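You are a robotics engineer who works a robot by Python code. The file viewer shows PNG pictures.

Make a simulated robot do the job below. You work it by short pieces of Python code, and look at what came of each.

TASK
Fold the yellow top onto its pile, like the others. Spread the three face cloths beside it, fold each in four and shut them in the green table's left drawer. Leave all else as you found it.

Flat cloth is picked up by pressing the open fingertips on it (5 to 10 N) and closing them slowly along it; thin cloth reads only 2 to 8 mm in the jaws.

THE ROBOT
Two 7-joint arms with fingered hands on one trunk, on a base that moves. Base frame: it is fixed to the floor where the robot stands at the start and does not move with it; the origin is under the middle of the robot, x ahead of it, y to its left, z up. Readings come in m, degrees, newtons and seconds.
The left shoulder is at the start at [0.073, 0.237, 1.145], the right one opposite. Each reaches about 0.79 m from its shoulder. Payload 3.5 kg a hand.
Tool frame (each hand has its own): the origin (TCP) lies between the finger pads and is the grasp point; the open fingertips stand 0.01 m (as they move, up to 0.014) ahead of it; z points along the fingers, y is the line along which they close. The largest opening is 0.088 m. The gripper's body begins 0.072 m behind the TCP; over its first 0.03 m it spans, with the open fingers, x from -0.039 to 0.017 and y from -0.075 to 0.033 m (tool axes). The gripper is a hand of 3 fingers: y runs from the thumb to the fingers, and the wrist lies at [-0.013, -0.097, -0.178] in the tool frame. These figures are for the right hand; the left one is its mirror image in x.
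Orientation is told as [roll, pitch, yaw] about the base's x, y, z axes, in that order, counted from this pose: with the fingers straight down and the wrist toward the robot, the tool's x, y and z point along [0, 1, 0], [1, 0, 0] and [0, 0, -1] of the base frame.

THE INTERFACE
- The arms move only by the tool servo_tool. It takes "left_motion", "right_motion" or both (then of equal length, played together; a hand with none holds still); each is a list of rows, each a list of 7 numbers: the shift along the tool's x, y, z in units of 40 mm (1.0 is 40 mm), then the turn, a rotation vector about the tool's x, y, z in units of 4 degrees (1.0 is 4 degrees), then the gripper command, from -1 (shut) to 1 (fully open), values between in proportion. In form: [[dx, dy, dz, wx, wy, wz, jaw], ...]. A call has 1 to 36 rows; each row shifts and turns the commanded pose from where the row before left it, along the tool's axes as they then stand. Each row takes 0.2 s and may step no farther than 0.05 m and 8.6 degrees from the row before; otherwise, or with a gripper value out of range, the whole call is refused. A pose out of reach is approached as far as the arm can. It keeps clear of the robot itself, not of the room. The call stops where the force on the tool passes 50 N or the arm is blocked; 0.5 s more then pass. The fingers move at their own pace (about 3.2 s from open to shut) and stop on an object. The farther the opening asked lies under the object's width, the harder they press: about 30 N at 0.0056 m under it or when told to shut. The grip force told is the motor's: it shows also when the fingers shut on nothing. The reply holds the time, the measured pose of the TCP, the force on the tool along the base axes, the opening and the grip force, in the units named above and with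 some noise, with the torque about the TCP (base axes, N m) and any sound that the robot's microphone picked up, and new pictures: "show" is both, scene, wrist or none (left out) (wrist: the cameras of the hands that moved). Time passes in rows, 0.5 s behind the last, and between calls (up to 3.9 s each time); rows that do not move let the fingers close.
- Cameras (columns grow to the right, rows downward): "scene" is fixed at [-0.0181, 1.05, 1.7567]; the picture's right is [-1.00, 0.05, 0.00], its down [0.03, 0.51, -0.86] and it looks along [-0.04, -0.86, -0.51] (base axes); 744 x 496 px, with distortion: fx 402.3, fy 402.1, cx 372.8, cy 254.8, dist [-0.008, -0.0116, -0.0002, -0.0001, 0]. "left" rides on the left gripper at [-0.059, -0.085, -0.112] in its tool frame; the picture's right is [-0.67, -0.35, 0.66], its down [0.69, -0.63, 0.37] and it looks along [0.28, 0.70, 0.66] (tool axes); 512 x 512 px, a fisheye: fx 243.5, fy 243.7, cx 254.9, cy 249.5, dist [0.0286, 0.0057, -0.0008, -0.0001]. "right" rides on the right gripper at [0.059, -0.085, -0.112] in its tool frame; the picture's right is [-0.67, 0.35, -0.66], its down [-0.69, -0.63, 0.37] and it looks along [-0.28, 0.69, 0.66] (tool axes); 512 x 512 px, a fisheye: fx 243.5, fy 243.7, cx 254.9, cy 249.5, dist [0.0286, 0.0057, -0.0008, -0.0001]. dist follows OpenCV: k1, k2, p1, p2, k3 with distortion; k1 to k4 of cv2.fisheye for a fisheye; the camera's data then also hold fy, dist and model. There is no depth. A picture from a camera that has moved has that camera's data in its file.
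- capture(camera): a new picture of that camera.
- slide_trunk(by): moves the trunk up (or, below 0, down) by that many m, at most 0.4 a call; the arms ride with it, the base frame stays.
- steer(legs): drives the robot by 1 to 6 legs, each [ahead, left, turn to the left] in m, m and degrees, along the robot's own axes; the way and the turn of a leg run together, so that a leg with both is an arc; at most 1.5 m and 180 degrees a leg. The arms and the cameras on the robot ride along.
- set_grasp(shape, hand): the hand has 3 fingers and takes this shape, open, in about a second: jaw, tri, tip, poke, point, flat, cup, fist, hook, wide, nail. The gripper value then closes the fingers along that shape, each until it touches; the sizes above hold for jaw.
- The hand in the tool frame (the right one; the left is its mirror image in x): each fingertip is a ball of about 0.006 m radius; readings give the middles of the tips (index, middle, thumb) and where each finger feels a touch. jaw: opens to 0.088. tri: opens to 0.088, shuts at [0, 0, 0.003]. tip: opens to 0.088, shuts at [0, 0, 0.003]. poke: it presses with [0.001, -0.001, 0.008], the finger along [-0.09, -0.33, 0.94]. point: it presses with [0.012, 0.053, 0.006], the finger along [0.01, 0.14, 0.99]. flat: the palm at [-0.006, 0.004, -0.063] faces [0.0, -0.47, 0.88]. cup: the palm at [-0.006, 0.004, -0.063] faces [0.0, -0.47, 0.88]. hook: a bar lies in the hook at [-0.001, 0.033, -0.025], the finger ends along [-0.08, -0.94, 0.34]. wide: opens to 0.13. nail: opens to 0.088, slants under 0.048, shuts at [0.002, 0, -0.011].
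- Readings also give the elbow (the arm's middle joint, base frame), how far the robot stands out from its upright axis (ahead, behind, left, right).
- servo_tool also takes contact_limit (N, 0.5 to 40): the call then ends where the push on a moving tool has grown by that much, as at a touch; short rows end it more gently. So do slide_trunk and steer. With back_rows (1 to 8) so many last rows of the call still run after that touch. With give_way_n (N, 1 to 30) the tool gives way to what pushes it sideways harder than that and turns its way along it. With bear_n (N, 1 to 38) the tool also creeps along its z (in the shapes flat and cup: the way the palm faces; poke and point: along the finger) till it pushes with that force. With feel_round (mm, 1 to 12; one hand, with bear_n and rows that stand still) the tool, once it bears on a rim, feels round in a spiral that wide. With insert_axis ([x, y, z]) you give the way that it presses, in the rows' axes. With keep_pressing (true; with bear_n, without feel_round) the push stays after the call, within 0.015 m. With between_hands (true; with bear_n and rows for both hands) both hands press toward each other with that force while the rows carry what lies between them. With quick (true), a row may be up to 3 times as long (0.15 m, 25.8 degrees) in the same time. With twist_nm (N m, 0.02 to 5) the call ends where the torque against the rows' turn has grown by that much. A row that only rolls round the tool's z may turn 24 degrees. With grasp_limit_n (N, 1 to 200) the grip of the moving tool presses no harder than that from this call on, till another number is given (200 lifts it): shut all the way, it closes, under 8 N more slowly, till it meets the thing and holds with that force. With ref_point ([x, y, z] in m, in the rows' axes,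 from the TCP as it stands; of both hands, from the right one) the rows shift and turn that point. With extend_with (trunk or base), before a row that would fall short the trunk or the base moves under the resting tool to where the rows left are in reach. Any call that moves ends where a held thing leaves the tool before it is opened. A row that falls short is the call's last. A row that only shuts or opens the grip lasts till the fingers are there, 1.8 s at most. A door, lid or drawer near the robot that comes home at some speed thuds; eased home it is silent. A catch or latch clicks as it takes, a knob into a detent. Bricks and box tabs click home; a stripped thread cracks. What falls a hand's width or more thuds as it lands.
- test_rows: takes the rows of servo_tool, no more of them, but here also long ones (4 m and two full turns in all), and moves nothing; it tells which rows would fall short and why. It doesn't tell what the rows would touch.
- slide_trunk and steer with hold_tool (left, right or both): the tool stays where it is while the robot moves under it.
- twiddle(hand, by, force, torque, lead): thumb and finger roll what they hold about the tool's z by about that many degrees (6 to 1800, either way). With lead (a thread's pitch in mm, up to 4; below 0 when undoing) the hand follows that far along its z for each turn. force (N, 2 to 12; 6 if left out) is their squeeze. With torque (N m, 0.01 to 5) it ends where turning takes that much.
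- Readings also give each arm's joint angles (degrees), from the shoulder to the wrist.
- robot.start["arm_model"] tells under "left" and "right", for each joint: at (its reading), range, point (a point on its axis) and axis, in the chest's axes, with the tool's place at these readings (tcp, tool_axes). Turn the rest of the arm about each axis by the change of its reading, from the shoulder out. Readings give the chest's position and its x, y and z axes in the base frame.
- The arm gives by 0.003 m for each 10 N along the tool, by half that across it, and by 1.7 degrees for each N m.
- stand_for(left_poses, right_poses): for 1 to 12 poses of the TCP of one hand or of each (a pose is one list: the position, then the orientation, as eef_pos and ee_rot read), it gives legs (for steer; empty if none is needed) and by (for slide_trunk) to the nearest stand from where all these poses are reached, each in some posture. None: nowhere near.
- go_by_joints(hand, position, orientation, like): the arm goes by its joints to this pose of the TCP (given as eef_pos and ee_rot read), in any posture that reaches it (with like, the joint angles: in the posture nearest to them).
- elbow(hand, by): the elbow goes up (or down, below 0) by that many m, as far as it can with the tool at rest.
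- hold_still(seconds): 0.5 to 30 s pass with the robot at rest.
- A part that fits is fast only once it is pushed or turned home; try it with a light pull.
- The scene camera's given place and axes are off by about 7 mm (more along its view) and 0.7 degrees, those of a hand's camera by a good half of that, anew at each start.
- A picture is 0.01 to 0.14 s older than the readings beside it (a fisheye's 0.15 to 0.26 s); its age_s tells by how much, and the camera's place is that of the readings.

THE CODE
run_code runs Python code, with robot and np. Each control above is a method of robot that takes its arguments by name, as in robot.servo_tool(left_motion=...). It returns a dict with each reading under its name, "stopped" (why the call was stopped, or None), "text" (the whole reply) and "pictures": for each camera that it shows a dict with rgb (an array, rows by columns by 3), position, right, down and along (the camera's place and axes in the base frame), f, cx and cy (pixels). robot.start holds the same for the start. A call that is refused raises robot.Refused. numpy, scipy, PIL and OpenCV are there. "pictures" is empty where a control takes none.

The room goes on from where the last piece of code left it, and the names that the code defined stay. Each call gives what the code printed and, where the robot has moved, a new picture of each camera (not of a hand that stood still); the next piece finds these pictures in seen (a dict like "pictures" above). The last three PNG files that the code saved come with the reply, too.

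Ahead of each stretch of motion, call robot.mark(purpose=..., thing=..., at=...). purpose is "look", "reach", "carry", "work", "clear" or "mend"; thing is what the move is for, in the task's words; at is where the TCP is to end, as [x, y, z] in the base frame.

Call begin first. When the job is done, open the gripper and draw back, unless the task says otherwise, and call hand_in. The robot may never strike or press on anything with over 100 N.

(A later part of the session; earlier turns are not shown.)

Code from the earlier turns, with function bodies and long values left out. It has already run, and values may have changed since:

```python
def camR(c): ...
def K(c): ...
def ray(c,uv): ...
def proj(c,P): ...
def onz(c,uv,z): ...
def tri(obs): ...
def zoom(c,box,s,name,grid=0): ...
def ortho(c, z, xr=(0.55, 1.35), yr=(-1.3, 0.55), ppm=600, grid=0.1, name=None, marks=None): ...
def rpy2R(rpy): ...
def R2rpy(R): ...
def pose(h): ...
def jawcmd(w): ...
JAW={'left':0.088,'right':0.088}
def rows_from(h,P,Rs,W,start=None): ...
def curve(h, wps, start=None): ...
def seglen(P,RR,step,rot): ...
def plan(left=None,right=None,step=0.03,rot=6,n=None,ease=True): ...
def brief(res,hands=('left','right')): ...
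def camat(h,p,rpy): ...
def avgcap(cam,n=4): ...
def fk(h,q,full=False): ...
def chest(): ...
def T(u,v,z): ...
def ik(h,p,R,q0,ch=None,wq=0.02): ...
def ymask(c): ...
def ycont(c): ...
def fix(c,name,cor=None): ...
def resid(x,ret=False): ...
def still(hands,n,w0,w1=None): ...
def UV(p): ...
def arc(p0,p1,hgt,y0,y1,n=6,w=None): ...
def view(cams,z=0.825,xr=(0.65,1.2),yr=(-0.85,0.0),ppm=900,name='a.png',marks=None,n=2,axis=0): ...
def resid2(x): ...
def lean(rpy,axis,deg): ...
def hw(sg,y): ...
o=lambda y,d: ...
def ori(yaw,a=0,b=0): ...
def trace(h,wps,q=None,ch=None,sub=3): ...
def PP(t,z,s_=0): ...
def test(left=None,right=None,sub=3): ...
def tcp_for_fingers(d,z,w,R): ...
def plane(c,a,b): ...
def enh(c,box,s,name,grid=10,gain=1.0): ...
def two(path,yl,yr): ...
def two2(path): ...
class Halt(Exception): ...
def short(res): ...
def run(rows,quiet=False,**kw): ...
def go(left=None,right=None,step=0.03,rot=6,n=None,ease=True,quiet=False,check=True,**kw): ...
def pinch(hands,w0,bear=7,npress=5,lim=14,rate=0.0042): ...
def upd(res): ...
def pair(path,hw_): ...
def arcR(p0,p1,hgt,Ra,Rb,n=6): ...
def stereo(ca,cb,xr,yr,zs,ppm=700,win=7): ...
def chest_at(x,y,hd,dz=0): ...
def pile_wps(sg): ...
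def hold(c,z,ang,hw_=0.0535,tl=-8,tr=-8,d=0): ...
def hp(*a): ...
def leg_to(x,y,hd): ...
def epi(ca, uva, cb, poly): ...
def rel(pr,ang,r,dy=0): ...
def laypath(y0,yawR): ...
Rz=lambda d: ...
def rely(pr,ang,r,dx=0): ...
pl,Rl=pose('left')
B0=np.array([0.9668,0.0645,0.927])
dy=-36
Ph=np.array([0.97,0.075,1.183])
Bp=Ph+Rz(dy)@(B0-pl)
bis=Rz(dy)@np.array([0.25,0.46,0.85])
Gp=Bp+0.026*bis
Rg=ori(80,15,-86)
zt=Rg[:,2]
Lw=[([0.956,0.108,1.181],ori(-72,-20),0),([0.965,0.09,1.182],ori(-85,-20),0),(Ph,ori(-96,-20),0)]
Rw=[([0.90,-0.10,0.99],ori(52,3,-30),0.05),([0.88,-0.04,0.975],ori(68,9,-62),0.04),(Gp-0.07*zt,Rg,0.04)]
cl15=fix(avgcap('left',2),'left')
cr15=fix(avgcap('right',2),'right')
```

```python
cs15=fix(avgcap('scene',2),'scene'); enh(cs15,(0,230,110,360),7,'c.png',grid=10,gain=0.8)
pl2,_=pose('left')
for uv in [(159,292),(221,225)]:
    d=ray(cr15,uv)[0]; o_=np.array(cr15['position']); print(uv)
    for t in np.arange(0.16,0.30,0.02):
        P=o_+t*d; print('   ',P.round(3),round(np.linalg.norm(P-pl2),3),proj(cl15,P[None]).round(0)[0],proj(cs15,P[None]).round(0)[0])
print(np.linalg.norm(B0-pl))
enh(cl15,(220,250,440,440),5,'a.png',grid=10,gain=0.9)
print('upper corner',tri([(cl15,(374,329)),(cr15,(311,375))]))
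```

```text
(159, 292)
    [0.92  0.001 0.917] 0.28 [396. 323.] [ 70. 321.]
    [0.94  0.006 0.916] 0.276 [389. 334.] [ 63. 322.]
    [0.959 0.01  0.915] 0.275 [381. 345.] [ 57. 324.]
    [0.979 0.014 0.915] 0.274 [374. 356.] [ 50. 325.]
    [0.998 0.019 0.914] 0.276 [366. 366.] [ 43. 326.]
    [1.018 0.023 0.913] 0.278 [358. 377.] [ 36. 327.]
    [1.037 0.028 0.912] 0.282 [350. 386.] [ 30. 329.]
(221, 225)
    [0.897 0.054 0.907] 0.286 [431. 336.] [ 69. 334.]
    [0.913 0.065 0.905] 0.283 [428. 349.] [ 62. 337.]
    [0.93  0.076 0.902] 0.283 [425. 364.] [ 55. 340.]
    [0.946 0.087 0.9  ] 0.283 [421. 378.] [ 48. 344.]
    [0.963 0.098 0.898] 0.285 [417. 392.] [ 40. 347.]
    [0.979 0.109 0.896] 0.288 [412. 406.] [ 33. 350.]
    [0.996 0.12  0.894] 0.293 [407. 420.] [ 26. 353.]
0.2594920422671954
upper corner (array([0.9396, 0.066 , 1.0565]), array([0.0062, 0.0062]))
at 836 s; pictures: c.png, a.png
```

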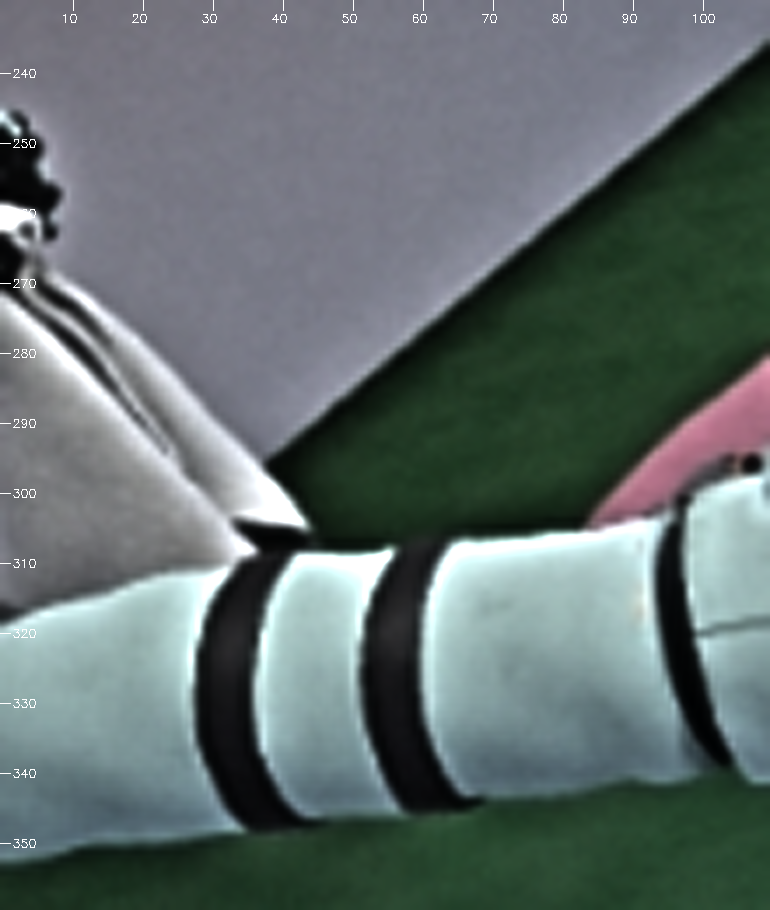

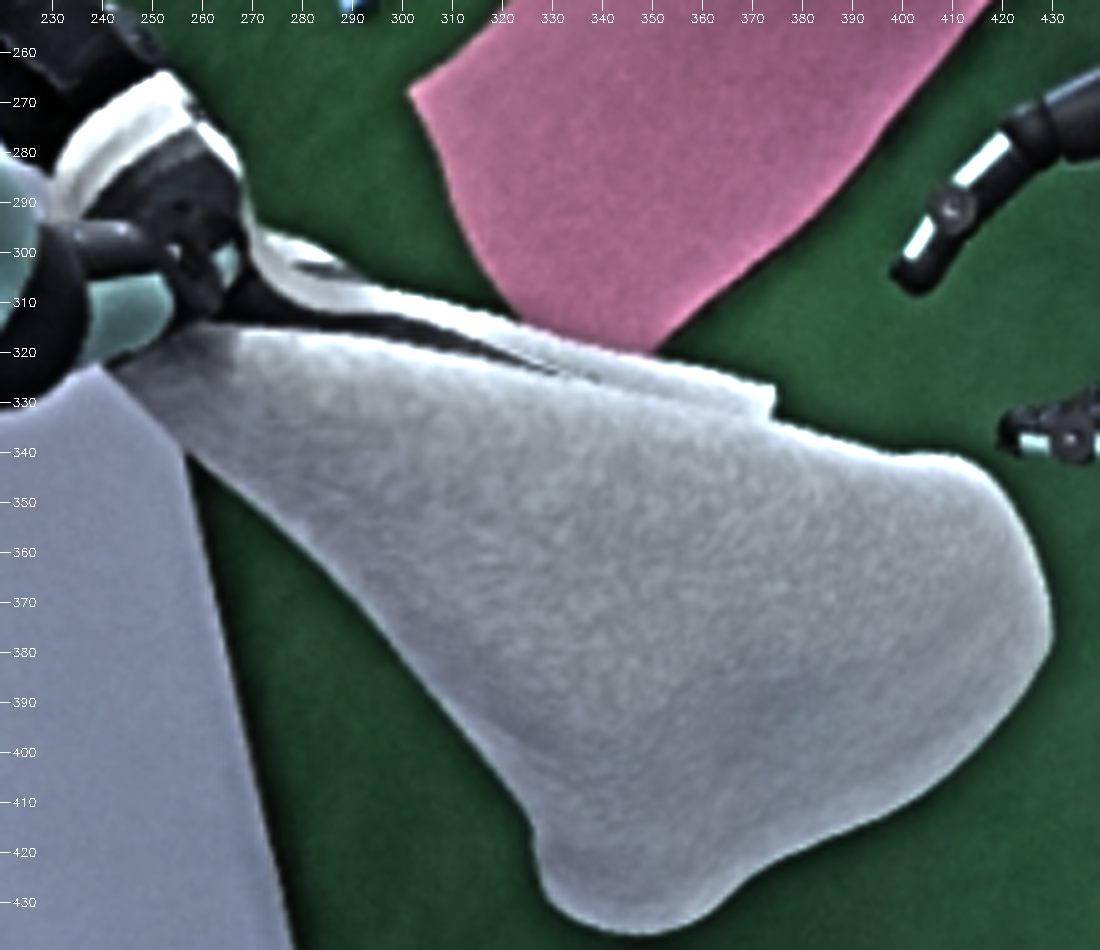

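```python
Rg=ori(94,20,-84); zt=Rg[:,2]; Gp=np.array([0.975,0.02,0.94])
pre=Gp-0.06*zt; print(pre, pre+Rg@np.array([0.059,-0.085,-0.112]), cr15['position'])
res=go(right=[(pre,Rg,0.042)],step=0.012,rot=4)
cr16=fix(avgcap('right',2),'right'); enh(cr16,(120,200,340,400),5,'b.png',grid=10,gain=1.0)
cl16=fix(avgcap('left',1),'left'); print(np.abs(cl16['rgb'][300:430,260:395].astype(float)-cl15['rgb'][300:430,260:395]).mean())
```

```text
[0.9153 0.018  0.9459] [ 0.8047 -0.0859  0.9308] [ 0.7643 -0.0341  0.9244]
R [0.9153, 0.0182, 0.9462] [-84.0, 20.1, 93.9] F [-1.3, 8.9, 1.1] w 0.0408 g 0.0 elb [0.732, -0.348, 1.096] q [79.0, 46.4, -89.6, 123.8, 5.5, -62.6, 10.6]
   right joints allow a turn about the tool's z of : [150.0, -110.0]
3.117834757834758
at 838 s; pictures: scene, right, b.png
```

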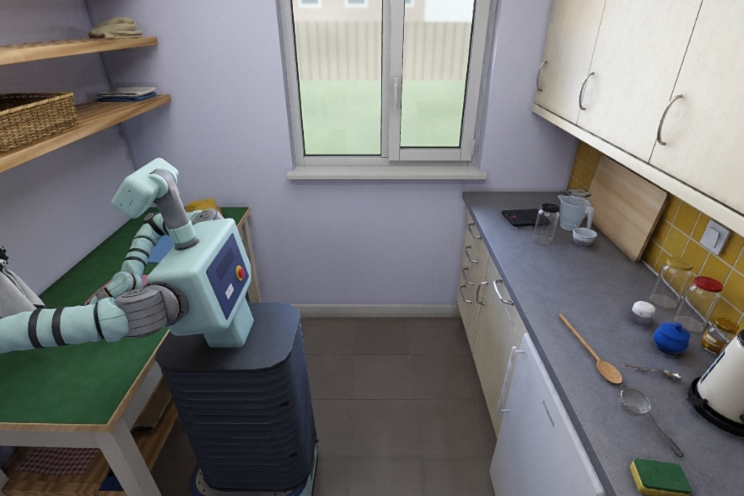

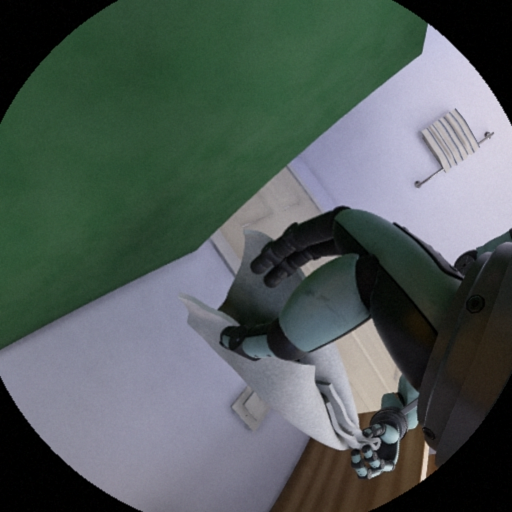

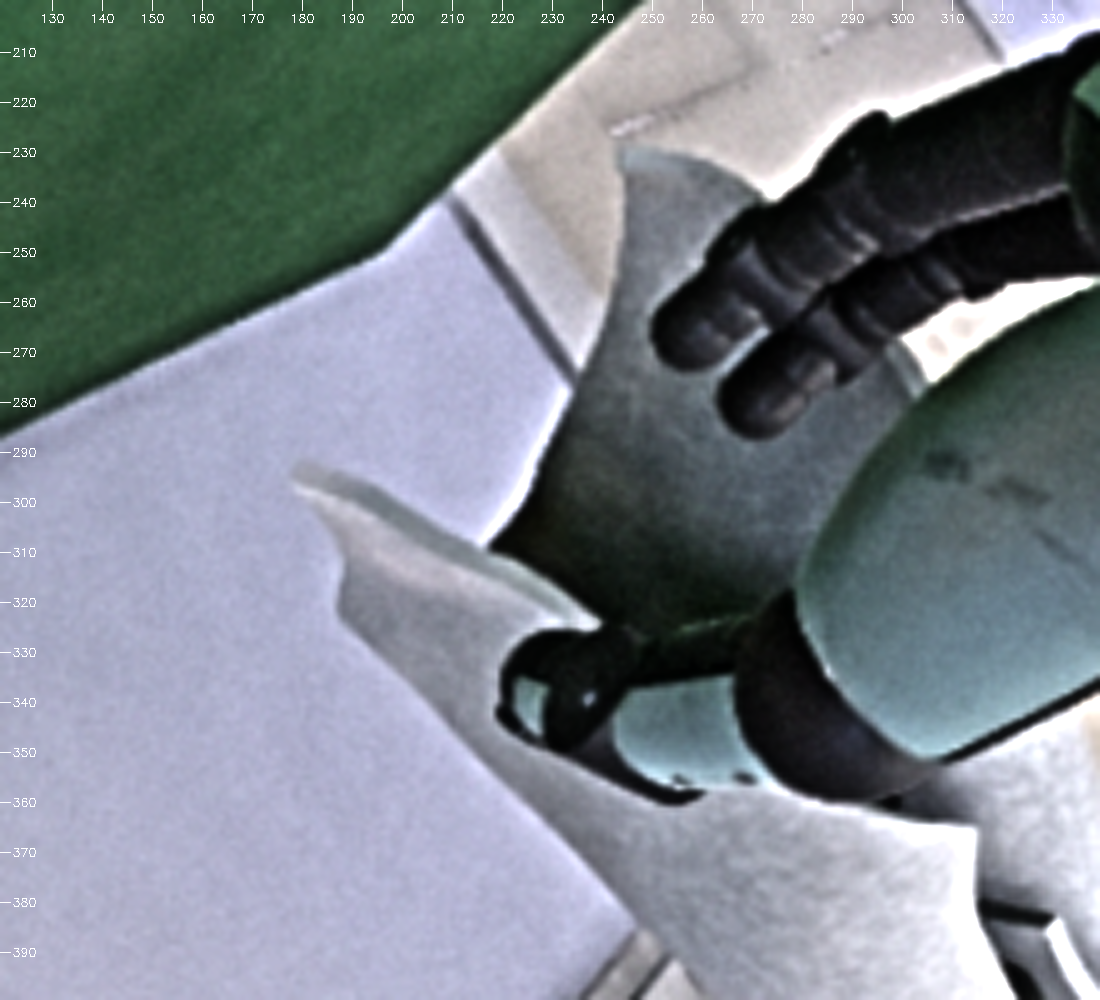

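```python
B,e=tri([(cr15,(159,292)),(cr16,(179,294))]); print('B',B,e)
e1=[(159,292),(170,296),(183,305),(200,314),(220,331)]
for uv in [(192,299),(205,306),(220,313),(236,324)]: print('e1',epi(cr16,uv,cr15,e1))
e2=[(159,293),(170,299),(182,308),(190,318),(200,328)]
for uv in [(185,304),(188,313),(187,322)]: print('e2',epi(cr16,uv,cr15,e2))
print('other',tri([(cr15,(221,225)),(cr16,(243.5,229))]))
```

```text
B [0.985  0.0158 0.9145] [0.0002 0.0002]
e1 (array([0.9806, 0.021 , 0.9243]), array([0., 0.]), array([171.0833, 296.75  ]))
e1 (array([0.9725, 0.0226, 0.9351]), array([0.0001, 0.0001]), array([181.9167, 304.25  ]))
e1 (array([0.9653, 0.0258, 0.9464]), array([0., 0.]), array([195.0417, 311.375 ]))
e1 (array([0.9591, 0.0278, 0.9602]), array([0.0002, 0.0002]), array([209.1667, 321.7917]))
e2 (array([0.9984, 0.0227, 0.9241]), array([0.0001, 0.0001]), array([168.625, 298.25 ]))
e2 (array([1.0167, 0.03  , 0.9329]), array([0., 0.]), array([176. , 303.5]))
e2 (array([1.0497, 0.0404, 0.9412]), array([0.0001, 0.0001]), array([181.  , 307.25]))
other (array([0.9457, 0.0869, 0.899 ]), array([0.0013, 0.0013]))
at 838 s; pictures: none, as the robot has not moved
```

```python
G=B+0.027*np.array([0.21,0.43,0.88]); Rg=ori(98,22,-84); zt=Rg[:,2]
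robot.mark(purpose='reach',thing='white face cloth',at=G.round(3).tolist())
res=go(right=[(G-0.045*zt,Rg,0.04),(G-0.003*zt,Rg,0.036)],step=0.015)
c=fix(avgcap('right',1),'right'); enh(c,(150,210,350,390),5,'a.png',grid=20,gain=1.1)
res=run(still(['right'],9,0.036,0.0),grasp_limit_n=7); JAW['right']=0.0
print(res['right_fingertips'])
```

```text
R [0.9874, 0.0279, 0.9386] [-84.0, 22.0, 98.2] F [-0.7, 7.8, 4.0] w 0.0357 g 0.0 elb [0.744, -0.33, 1.114] q [84.1, 43.9, -91.6, 106.8, -0.2, -41.5, 7.5]
   right joints allow a turn about the tool's z of : [50.0, -70.0]
R [0.9873, 0.0277, 0.9386] [-84.0, 22.0, 98.2] F [-0.6, 7.8, 4.0] w 0.0058 g 7.0 elb [0.744, -0.33, 1.114] q [84.1, 43.9, -91.6, 106.9, -0.2, -41.5, 7.5]
   left_mean force : [-1.39, 2.98, 1.3]
   right_mean force : [-0.65, 7.83, 4.04]
   right joints allow a turn about the tool's z of : [50.0, -70.0]
[[0.0051, 0.0072, 0.0035], [-0.0096, 0.0072, 0.0025], [0.0006, -0.0059, 0.0011]]
at 845 s; pictures: scene, right, a.png
```

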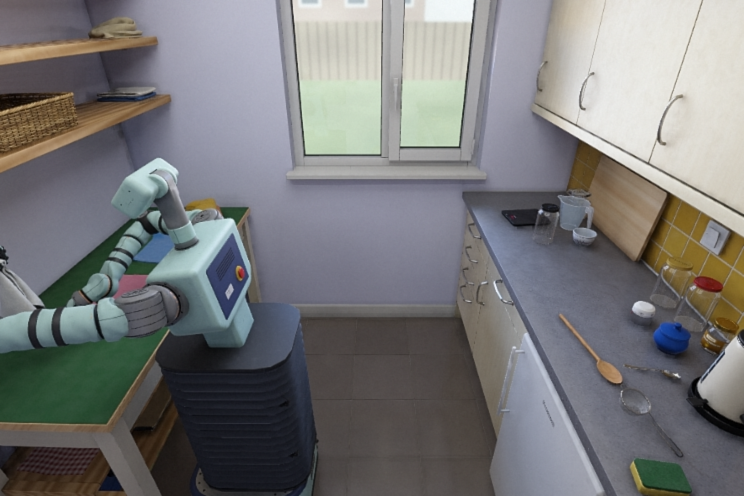

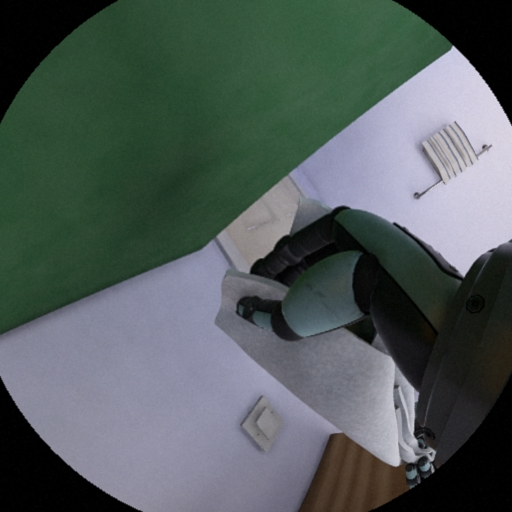

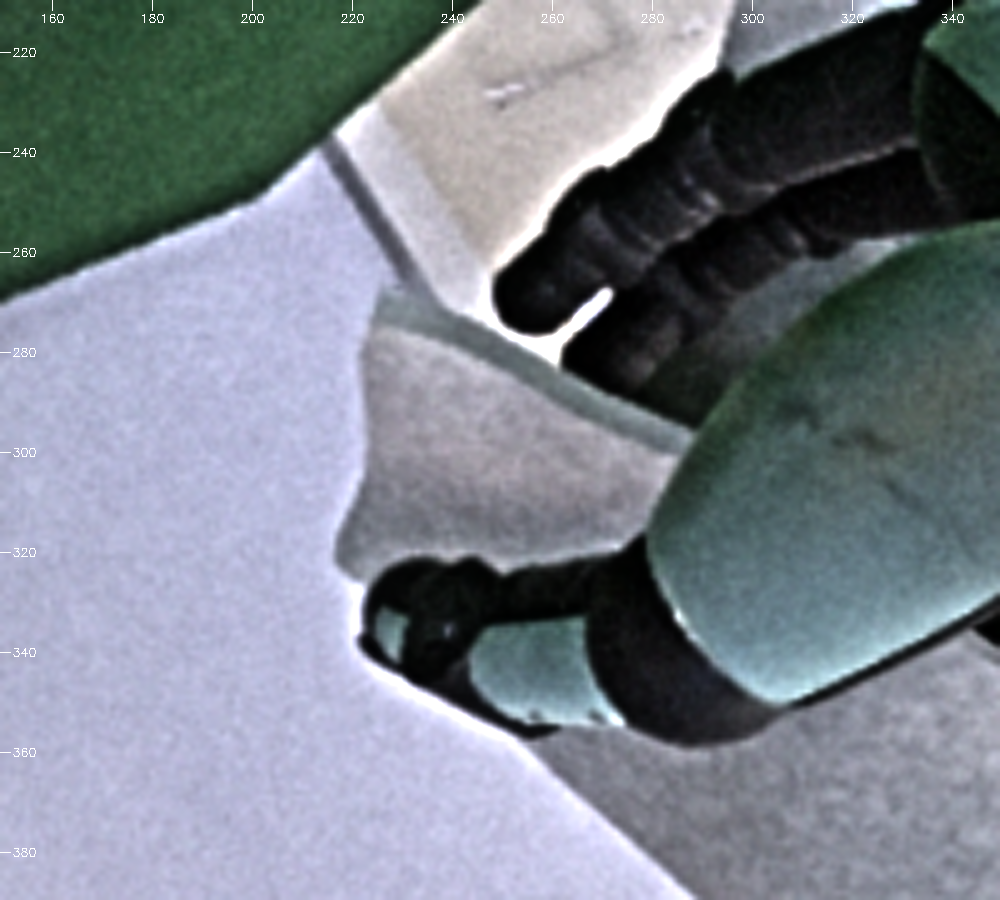

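```python
Lw1=[([0.98,0.085,1.15],ori(-92,-15),0),([0.99,0.095,1.09],ori(-88,-8),0)]
Rw1=[([0.90,0.02,0.99],ori(82,12,-62),0),([0.84,0.01,1.09],ori(66,2,-30),0)]
Lw2=[([0.99,0.10,1.095],ori(-88,-8),0.05),([0.98,0.145,1.13],ori(-78,-6),0.06),([0.93,0.24,1.09],ori(-42,-2,-20),0.05),([0.88,0.21,1.03],ori(-15,0,-42),0.042)]
Rw2=[([0.835,0.008,1.11],ori(63,0,-25),0),([0.845,-0.005,1.16],ori(50,-5,-10),0),([0.875,-0.025,1.20],ori(30,-11,10),0),([0.89,-0.04,1.215],ori(15,-15,25),0)]
t=test(Lw1+Lw2,Rw1+Rw2); print(t['text'][:200])
if t['ok']:
    robot.mark(purpose='work',thing='white face cloth',at=[0.89,-0.04,1.215])
    res=go(Lw1,Rw1,step=0.02,rot=5,quiet=True)
    JAW['left']=0.015
    res=go(left=[Lw2[0]],right=[Rw2[0]],n=7,quiet=True)
    res=go(Lw2[1:],Rw2[1:],step=0.022,rot=5)
    print(res['right_fingertips'])
```

```text
18 rows: ['every row is in reach']
every row is in reach
left fingertips at the last pose, as now bent (base frame): [[0.887, 0.203, 1.032], [0.894, 0.211, 1.022], [0.873, 0.211, 1.031]]
right fingertips at the last pose, as now bent (
L [0.8797, 0.2114, 1.0304] [-42.0, 0.2, -15.1] F [-0.3, 2.3, 2.1] w 0.0425 g 0.1 elb [0.604, 0.552, 1.186] q [55.9, 94.1, -47.6, 122.7, 118.4, -36.1, 48.4]
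R [0.891, -0.0396, 1.2143] [24.9, -14.7, 15.3] F [1.7, 3.4, 2.5] w 0.0054 g 7.1 elb [0.669, -0.408, 1.256] q [103.2, 70.3, -56.8, 116.0, 103.0, -67.0, 85.2]
   left joints allow a turn about the tool's z of : [80.0, -120.0]
   right joints allow a turn about the tool's z of : [100.0, -100.0]
[[0.0045, 0.0053, 0.0031], [-0.0085, 0.0061, 0.0022], [-0.0006, -0.0044, 0.0009]]
at 856 s; pictures: scene, right, left
```

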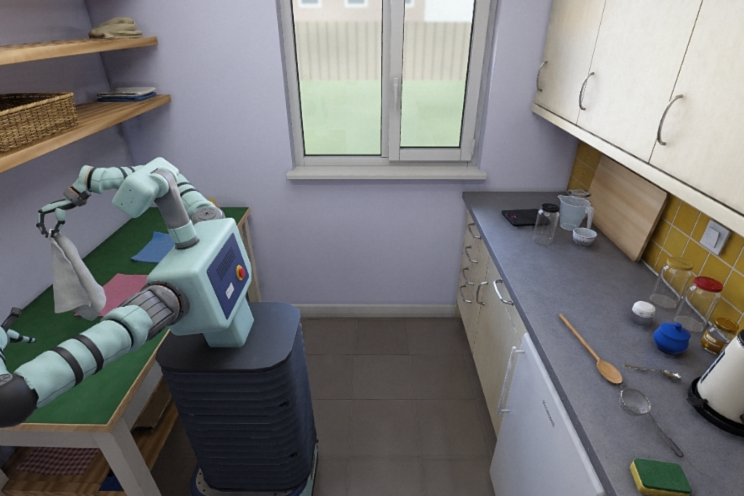

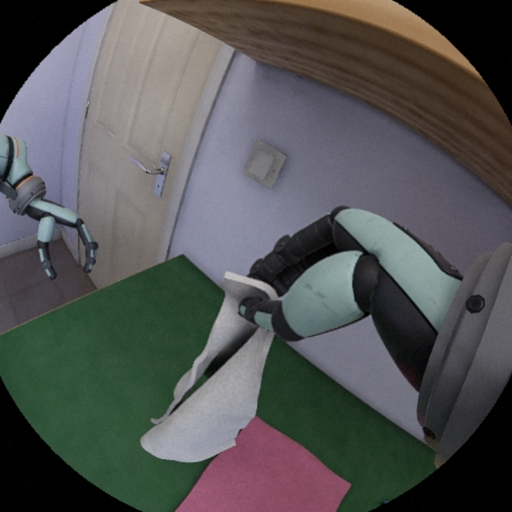

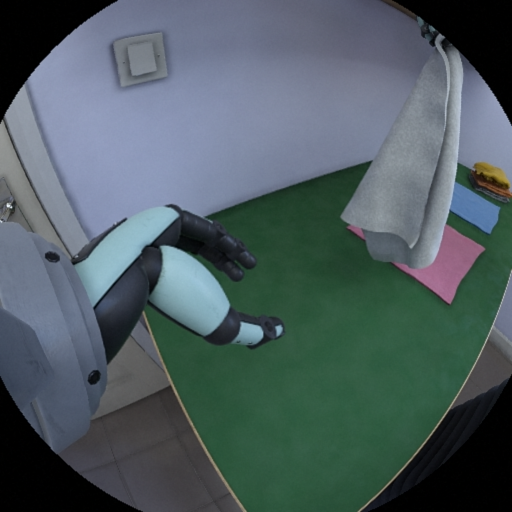

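```python
cl17=fix(avgcap('left',2),'left'); cr17=fix(avgcap('right',2),'right'); cs17=fix(avgcap('scene',2),'scene')
enh(cl17,(300,20,500,320),4,'a.png',grid=20,gain=0.9); enh(cr17,(120,250,320,480),5,'b.png',grid=20,gain=0.9); enh(cs17,(10,210,130,350),7,'c.png',grid=10,gain=0.8);
```

```text
at 857 s; pictures: a.png, b.png, c.png
```

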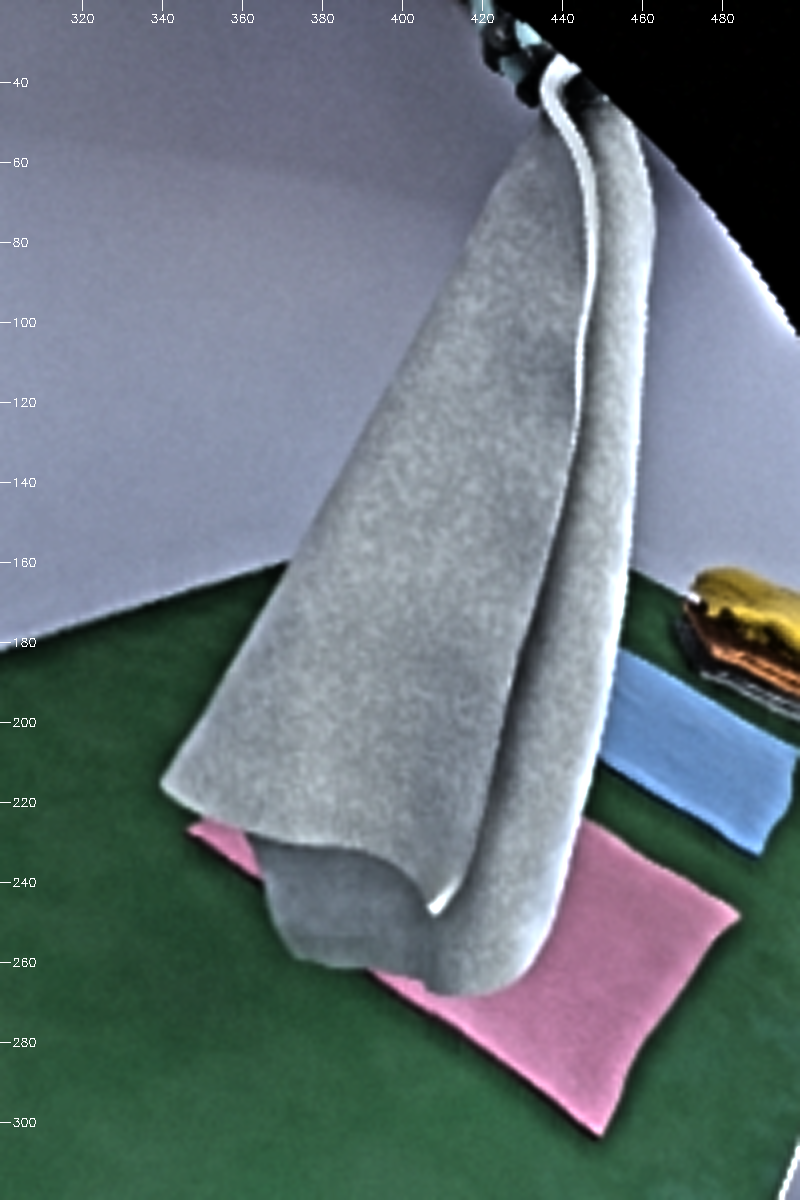

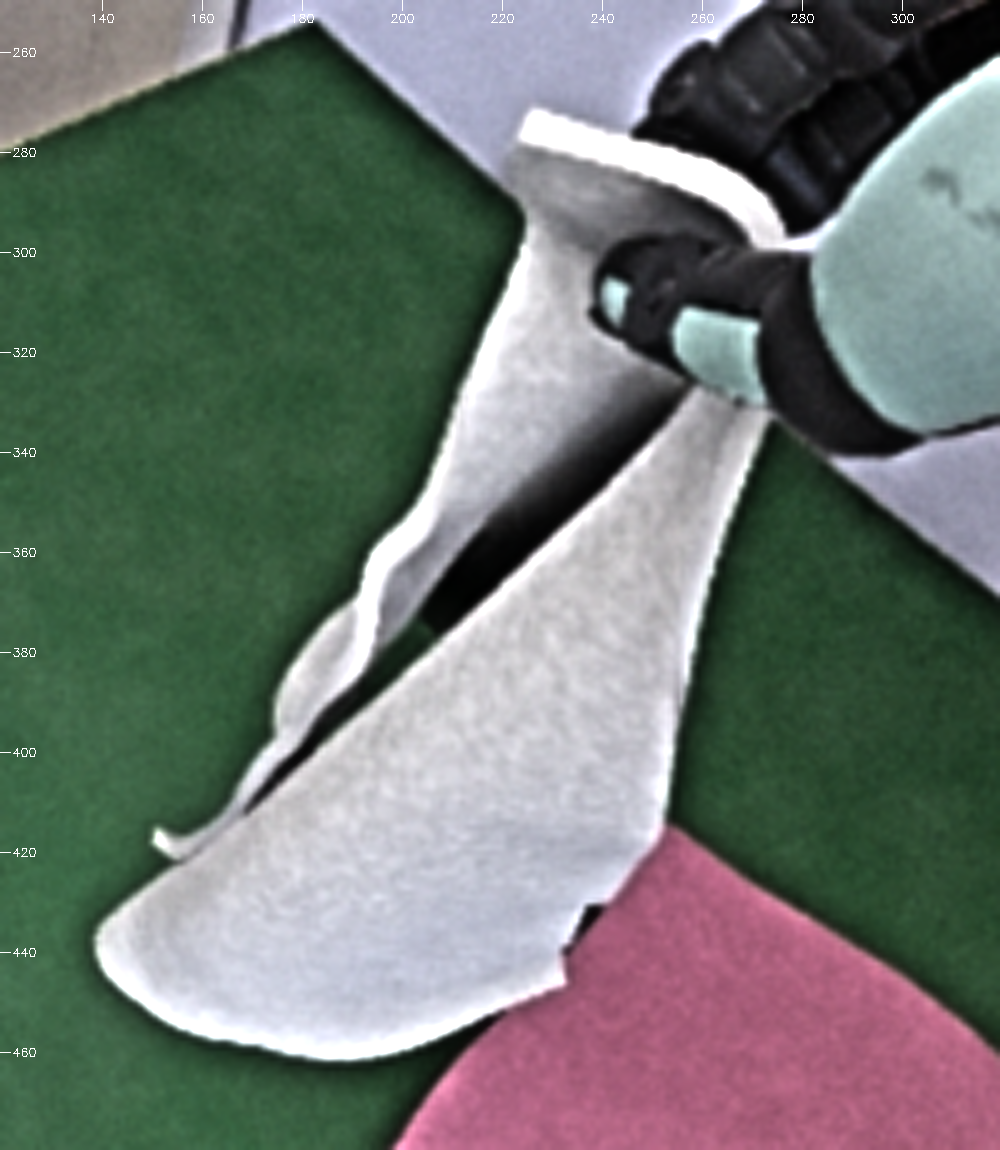

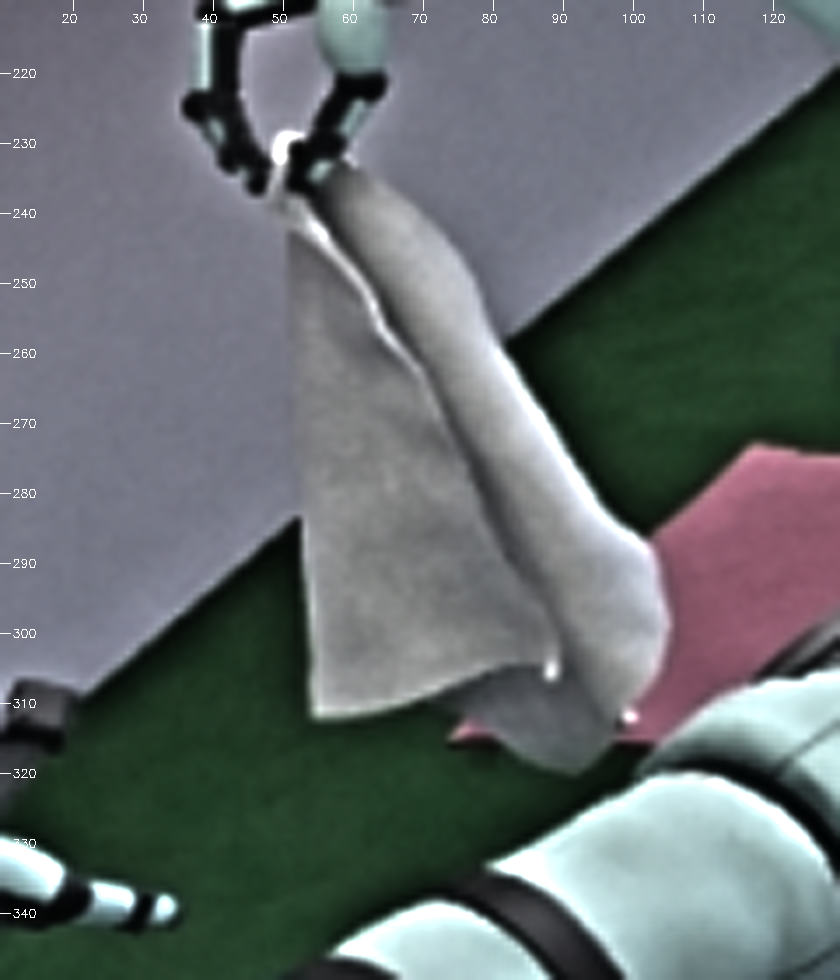

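```python
C0,e=tri([(cl17,(408,247)),(cr17,(151,417))]); print('C',C0,e,np.linalg.norm(C0-pose('right')[0]))
eCB=[(151,417),(155,420),(164,415),(176,398),(192,380),(194,363)]
for uv in [(414,240),(418,228),(423,208),(428,186),(437,150)]: print('CB',epi(cl17,uv,cr17,eCB))
eCD=[(88.5,305),(82,304.5),(72,309.5),(62,312),(54.5,312)]
for uv in [(402,238),(394,233),(380,230),(360,228),(340,216)]: print('CD',epi(cl17,uv,cs17,eCD))
print('second lobe',tri([(cl17,(425,268)),(cr17,(139,438))]))
```

```text
C [ 0.851  -0.017   0.9615] [0.0011 0.0011] 0.25694376590022994
CB (array([ 0.8501, -0.0249,  0.9711]), array([0.0001, 0.0001]), array([155.75  , 419.5833]))
CB (array([ 0.8526, -0.0281,  0.9882]), array([0.0001, 0.0001]), array([159.875 , 417.2917]))
CB (array([ 0.8574, -0.0312,  1.0155]), array([0.0002, 0.0002]), array([166.5   , 411.4583]))
CB (array([ 0.8616, -0.0319,  1.0448]), array([0.0002, 0.0002]), array([172.5   , 402.9583]))
CB (array([ 0.8659, -0.0347,  1.0896]), array([0., 0.]), array([184., 389.]))
CD (array([ 0.865 , -0.0171,  0.9685]), array([0., 0.]), array([ 84.4375, 304.6875]))
CD (array([ 0.8827, -0.0325,  0.9578]), array([0., 0.]), array([ 82.8125, 304.5625]))
CD (array([ 0.9047, -0.0321,  0.949 ]), array([0.0001, 0.0001]), array([ 77., 307.]))
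CD (array([0.9197, 0.006 , 0.961 ]), array([0., 0.]), array([ 64.0833, 311.4792]))
CD (array([ 0.9951, -0.0569,  0.9117]), array([0., 0.]), array([ 58.5625, 312.    ]))
second lobe (array([ 0.8187, -0.0248,  0.9435]), array([0.0004, 0.0004]))
at 857 s; pictures: none, as the robot has not moved
```

```python
pr,Rr=pose('right'); dy=40
Ph=np.array([0.96,-0.02,1.197]); Cp=Ph+Rz(dy)@(C0-pr)
Rg=ori(-80,0,55); zt=Rg[:,2]; print(Cp,zt)
Lw=[([0.865,0.14,1.03],ori(-40,0,-10),0.036),([0.85,0.06,1.02],ori(-64,0,25),0.032),(Cp-0.065*zt+[0,0.012,0],Rg,0.03)]
Rw=[([0.915,-0.034,1.21],ori(28,-15,25),0),([0.94,-0.027,1.203],ori(42,-15,25),0),(Ph,ori(55,-15,25),0)]
trace('left',Lw+[(Cp+0.02*zt,Rg,0.03)]); trace('right',Rw)
print(test(Lw+[(Cp+0.02*zt,Rg,0.03)],Rw+[Rw[-1]])['text'][:200])
```

```text
[ 0.9149 -0.0284  0.9442] [ 0.8067  0.1422 -0.5736]
[0.865 0.14  1.03 ] [ 76.  74. -53. 124. 104. -71.  57.] err 0.0 elb [0.7  0.5  1.17] wr [0.82 0.24 1.2 ] cam [0.77 0.17 1.15]
[0.85 0.06 1.02] [ 91.  55. -67. 132.  81. -87.  59.] err 0.0 elb [0.77 0.41 1.18] wr [0.75 0.12 1.19] cam [0.72 0.09 1.1 ]
[ 0.862 -0.026  0.981] [ 86.  35. -79. 127.  46. -96.  51.] err 0.0 elb [0.8  0.32 1.12] wr [0.71 0.05 1.09] cam [0.72 0.04 1.  ]
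[ 0.931 -0.026  0.933] [ 76.  34. -75. 113.  33. -78.  34.] err 0.0 elb [0.78 0.33 1.06] wr [0.78 0.05 1.05] cam [0.79 0.04 0.95]
[ 0.915 -0.034  1.21 ] [ 92.  62. -46. 104. 112. -69.  61.] err 0.0 elb [ 0.7  -0.39  1.21] wr [ 0.84 -0.17  1.34] cam [ 0.81 -0.08  1.31]
[ 0.94  -0.027  1.203] [ 84.  46. -29.  89. 121. -87.  44.] err 0.0 elb [ 0.74 -0.34  1.15] wr [ 0.9  -0.18  1.33] cam [ 0.85 -0.1   1.3 ]
[ 0.96  -0.02   1.197] [  85.   32.  -17.   71.  126. -106.   33.] err 0.0 elb [ 0.76 -0.28  1.13] wr [ 0.95 -0.18  1.32] cam [ 0.89 -0.11  1.3 ]
12 rows: ['every row is in reach']
every row is in reach
left fingertips at the last pose, as now bent (base frame): [[0.936, -0.053, 0.927], [0.944, -0.051, 0.938], [0.929, 0.002, 0.931]]
right fingertips at the last pose, as now bent
at 857 s; pictures: scene
```

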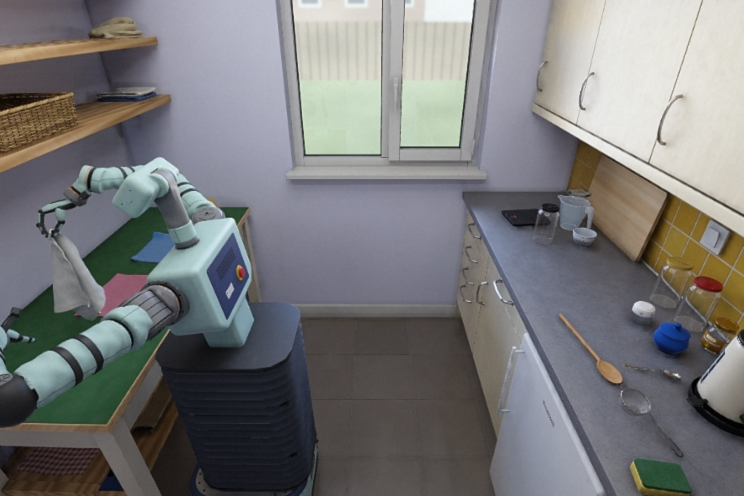

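```python
robot.mark(purpose='reach',thing='white face cloth',at=Cp.round(3).tolist())
res=go(Lw,Rw,step=0.018,rot=5)
```

```text
L [0.8629, -0.0267, 0.981] [55.3, -0.1, -80.0] F [-0.9, 3.1, 1.1] w 0.0313 g 0.1 elb [0.798, 0.316, 1.123] q [87.4, 35.0, -80.2, 128.3, 45.8, -97.2, 52.7]
R [0.9606, -0.0207, 1.1973] [25.2, -15.0, 54.8] F [0.1, 1.1, 3.5] w 0.0054 g 6.8 elb [0.744, -0.33, 1.194] q [94.1, 47.0, -45.1, 73.2, 141.5, -82.5, 19.3]
   left joints allow a turn about the tool's z of : [150.0, -120.0]
   right joints allow a turn about the tool's z of : [120.0, -50.0]
at 864 s; pictures: scene, right, left
```

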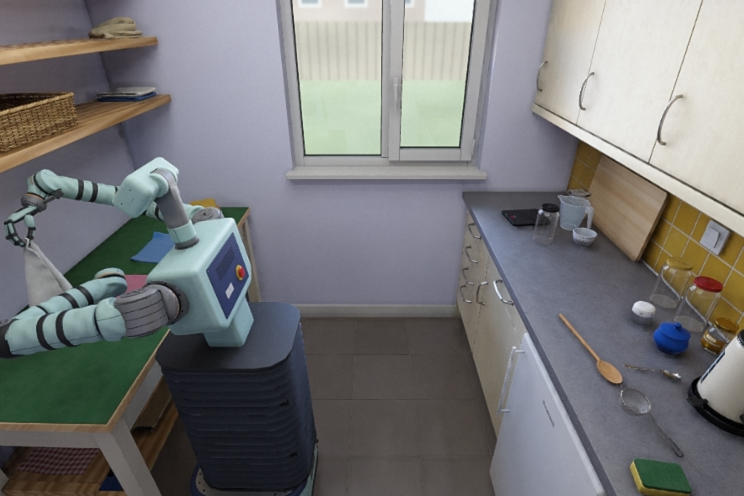

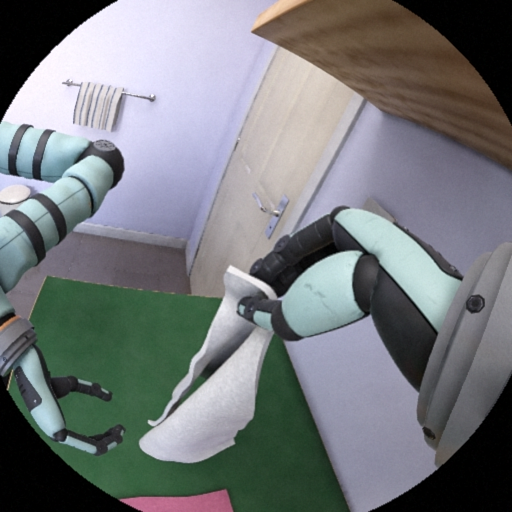

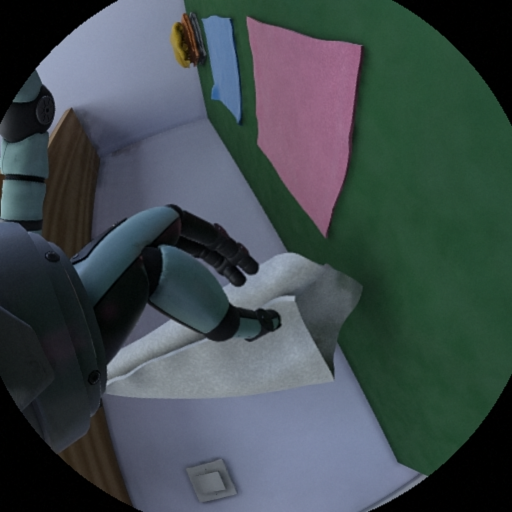

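```python
cl18=fix(avgcap('left',2),'left'); cr18=fix(avgcap('right',2),'right')
enh(cl18,(200,220,380,400),6,'a.png',grid=10,gain=0.95); enh(cr18,(100,340,260,480),7,'b.png',grid=10,gain=0.9)
print(proj(cl18,np.array([Cp])),proj(cr18,np.array([Cp])))
```

```text
[[298.0026 298.7411]] [[151.7808 417.5384]]
at 866 s; pictures: a.png, b.png
```

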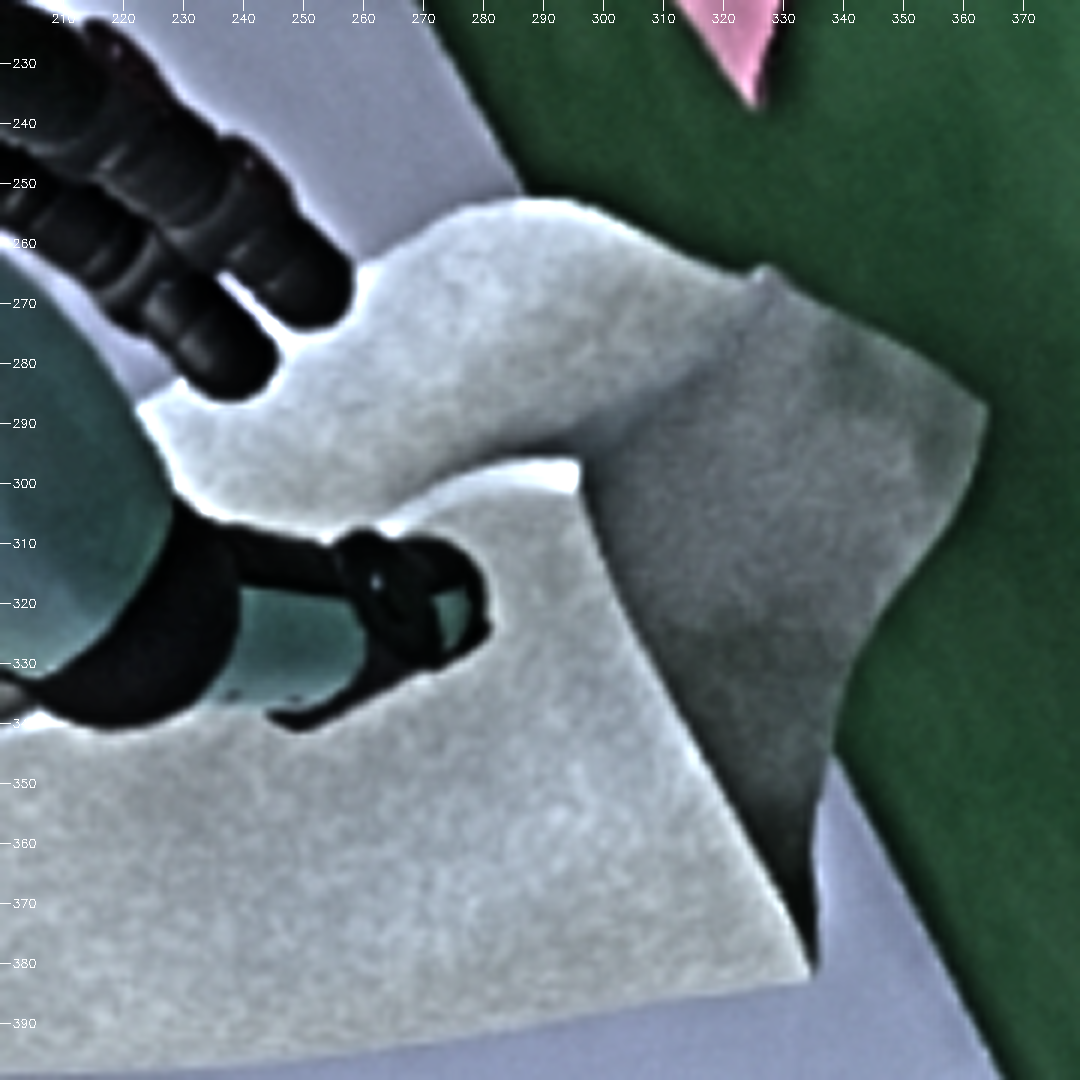

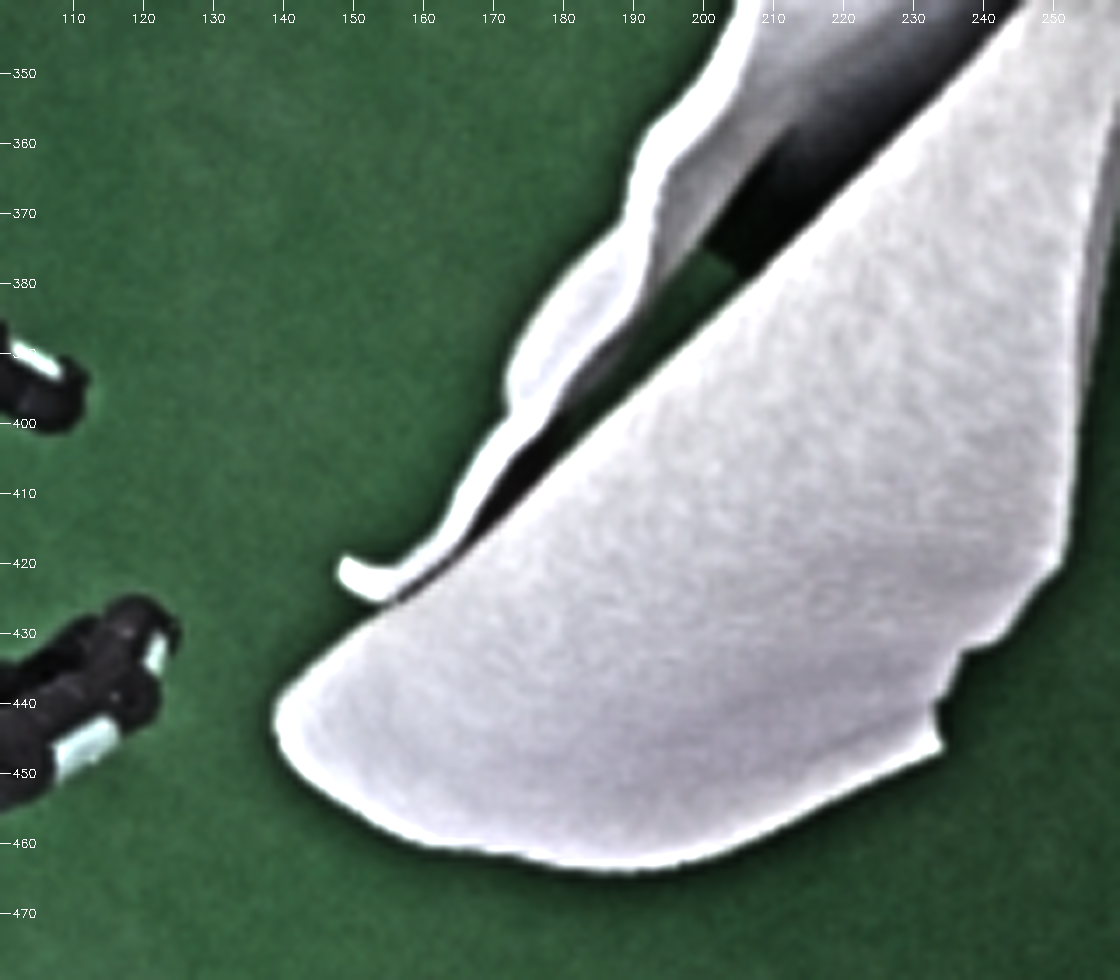

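```python
pr,Rr=pose('right')
res=go(right=[(pr,ori(55,-18,48),0)],rot=4)
print(res['right_fingertips'])
```

```text
R [0.9605, -0.0202, 1.1971] [48.0, -18.2, 54.9] F [1.5, 1.1, 3.4] w 0.0054 g 7.0 elb [0.761, -0.295, 1.14] q [86.2, 35.8, -28.4, 59.7, 152.0, -97.3, 24.6]
   right joints allow a turn about the tool's z of : [100.0, -30.0]
[[0.0056, 0.0067, 0.0035], [-0.0085, 0.0061, 0.0022], [0.0, -0.0043, 0.0017]]
at 868 s; pictures: scene, right
```

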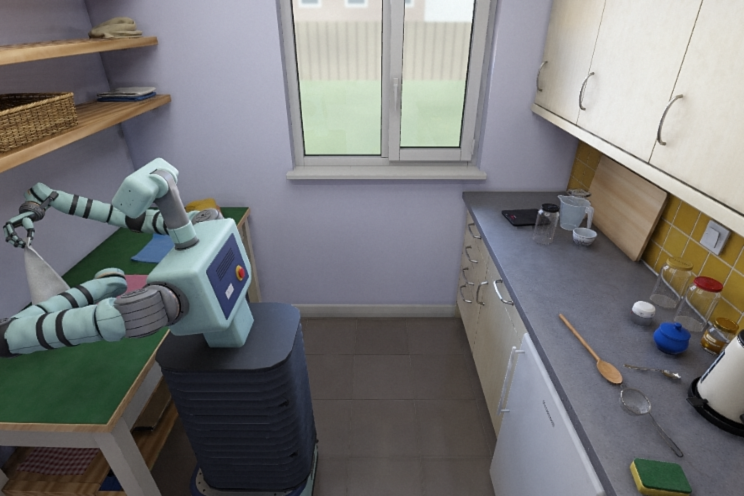

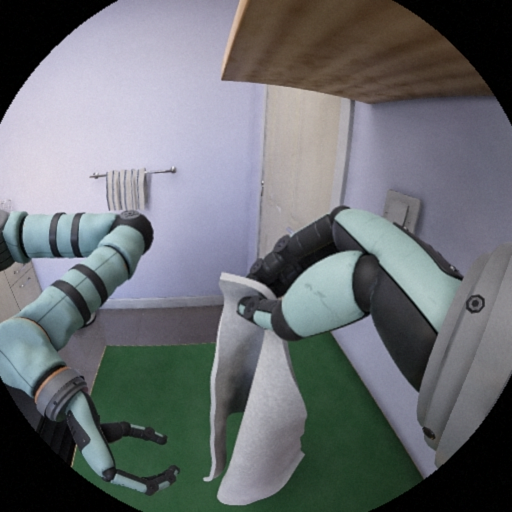

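```python
cl18=fix(avgcap('left',2),'left'); cr18=fix(avgcap('right',2),'right')
enh(cl18,(200,220,380,400),6,'a.png',grid=10,gain=0.95); q=proj(cr18,np.array([Cp]))[0].astype(int); print(q); enh(cr18,(q[0]-60,q[1]-90,q[0]+100,q[1]+50),7,'b.png',grid=10,gain=0.9);
```

```text
[210 457]
at 871 s; pictures: a.png, b.png
```

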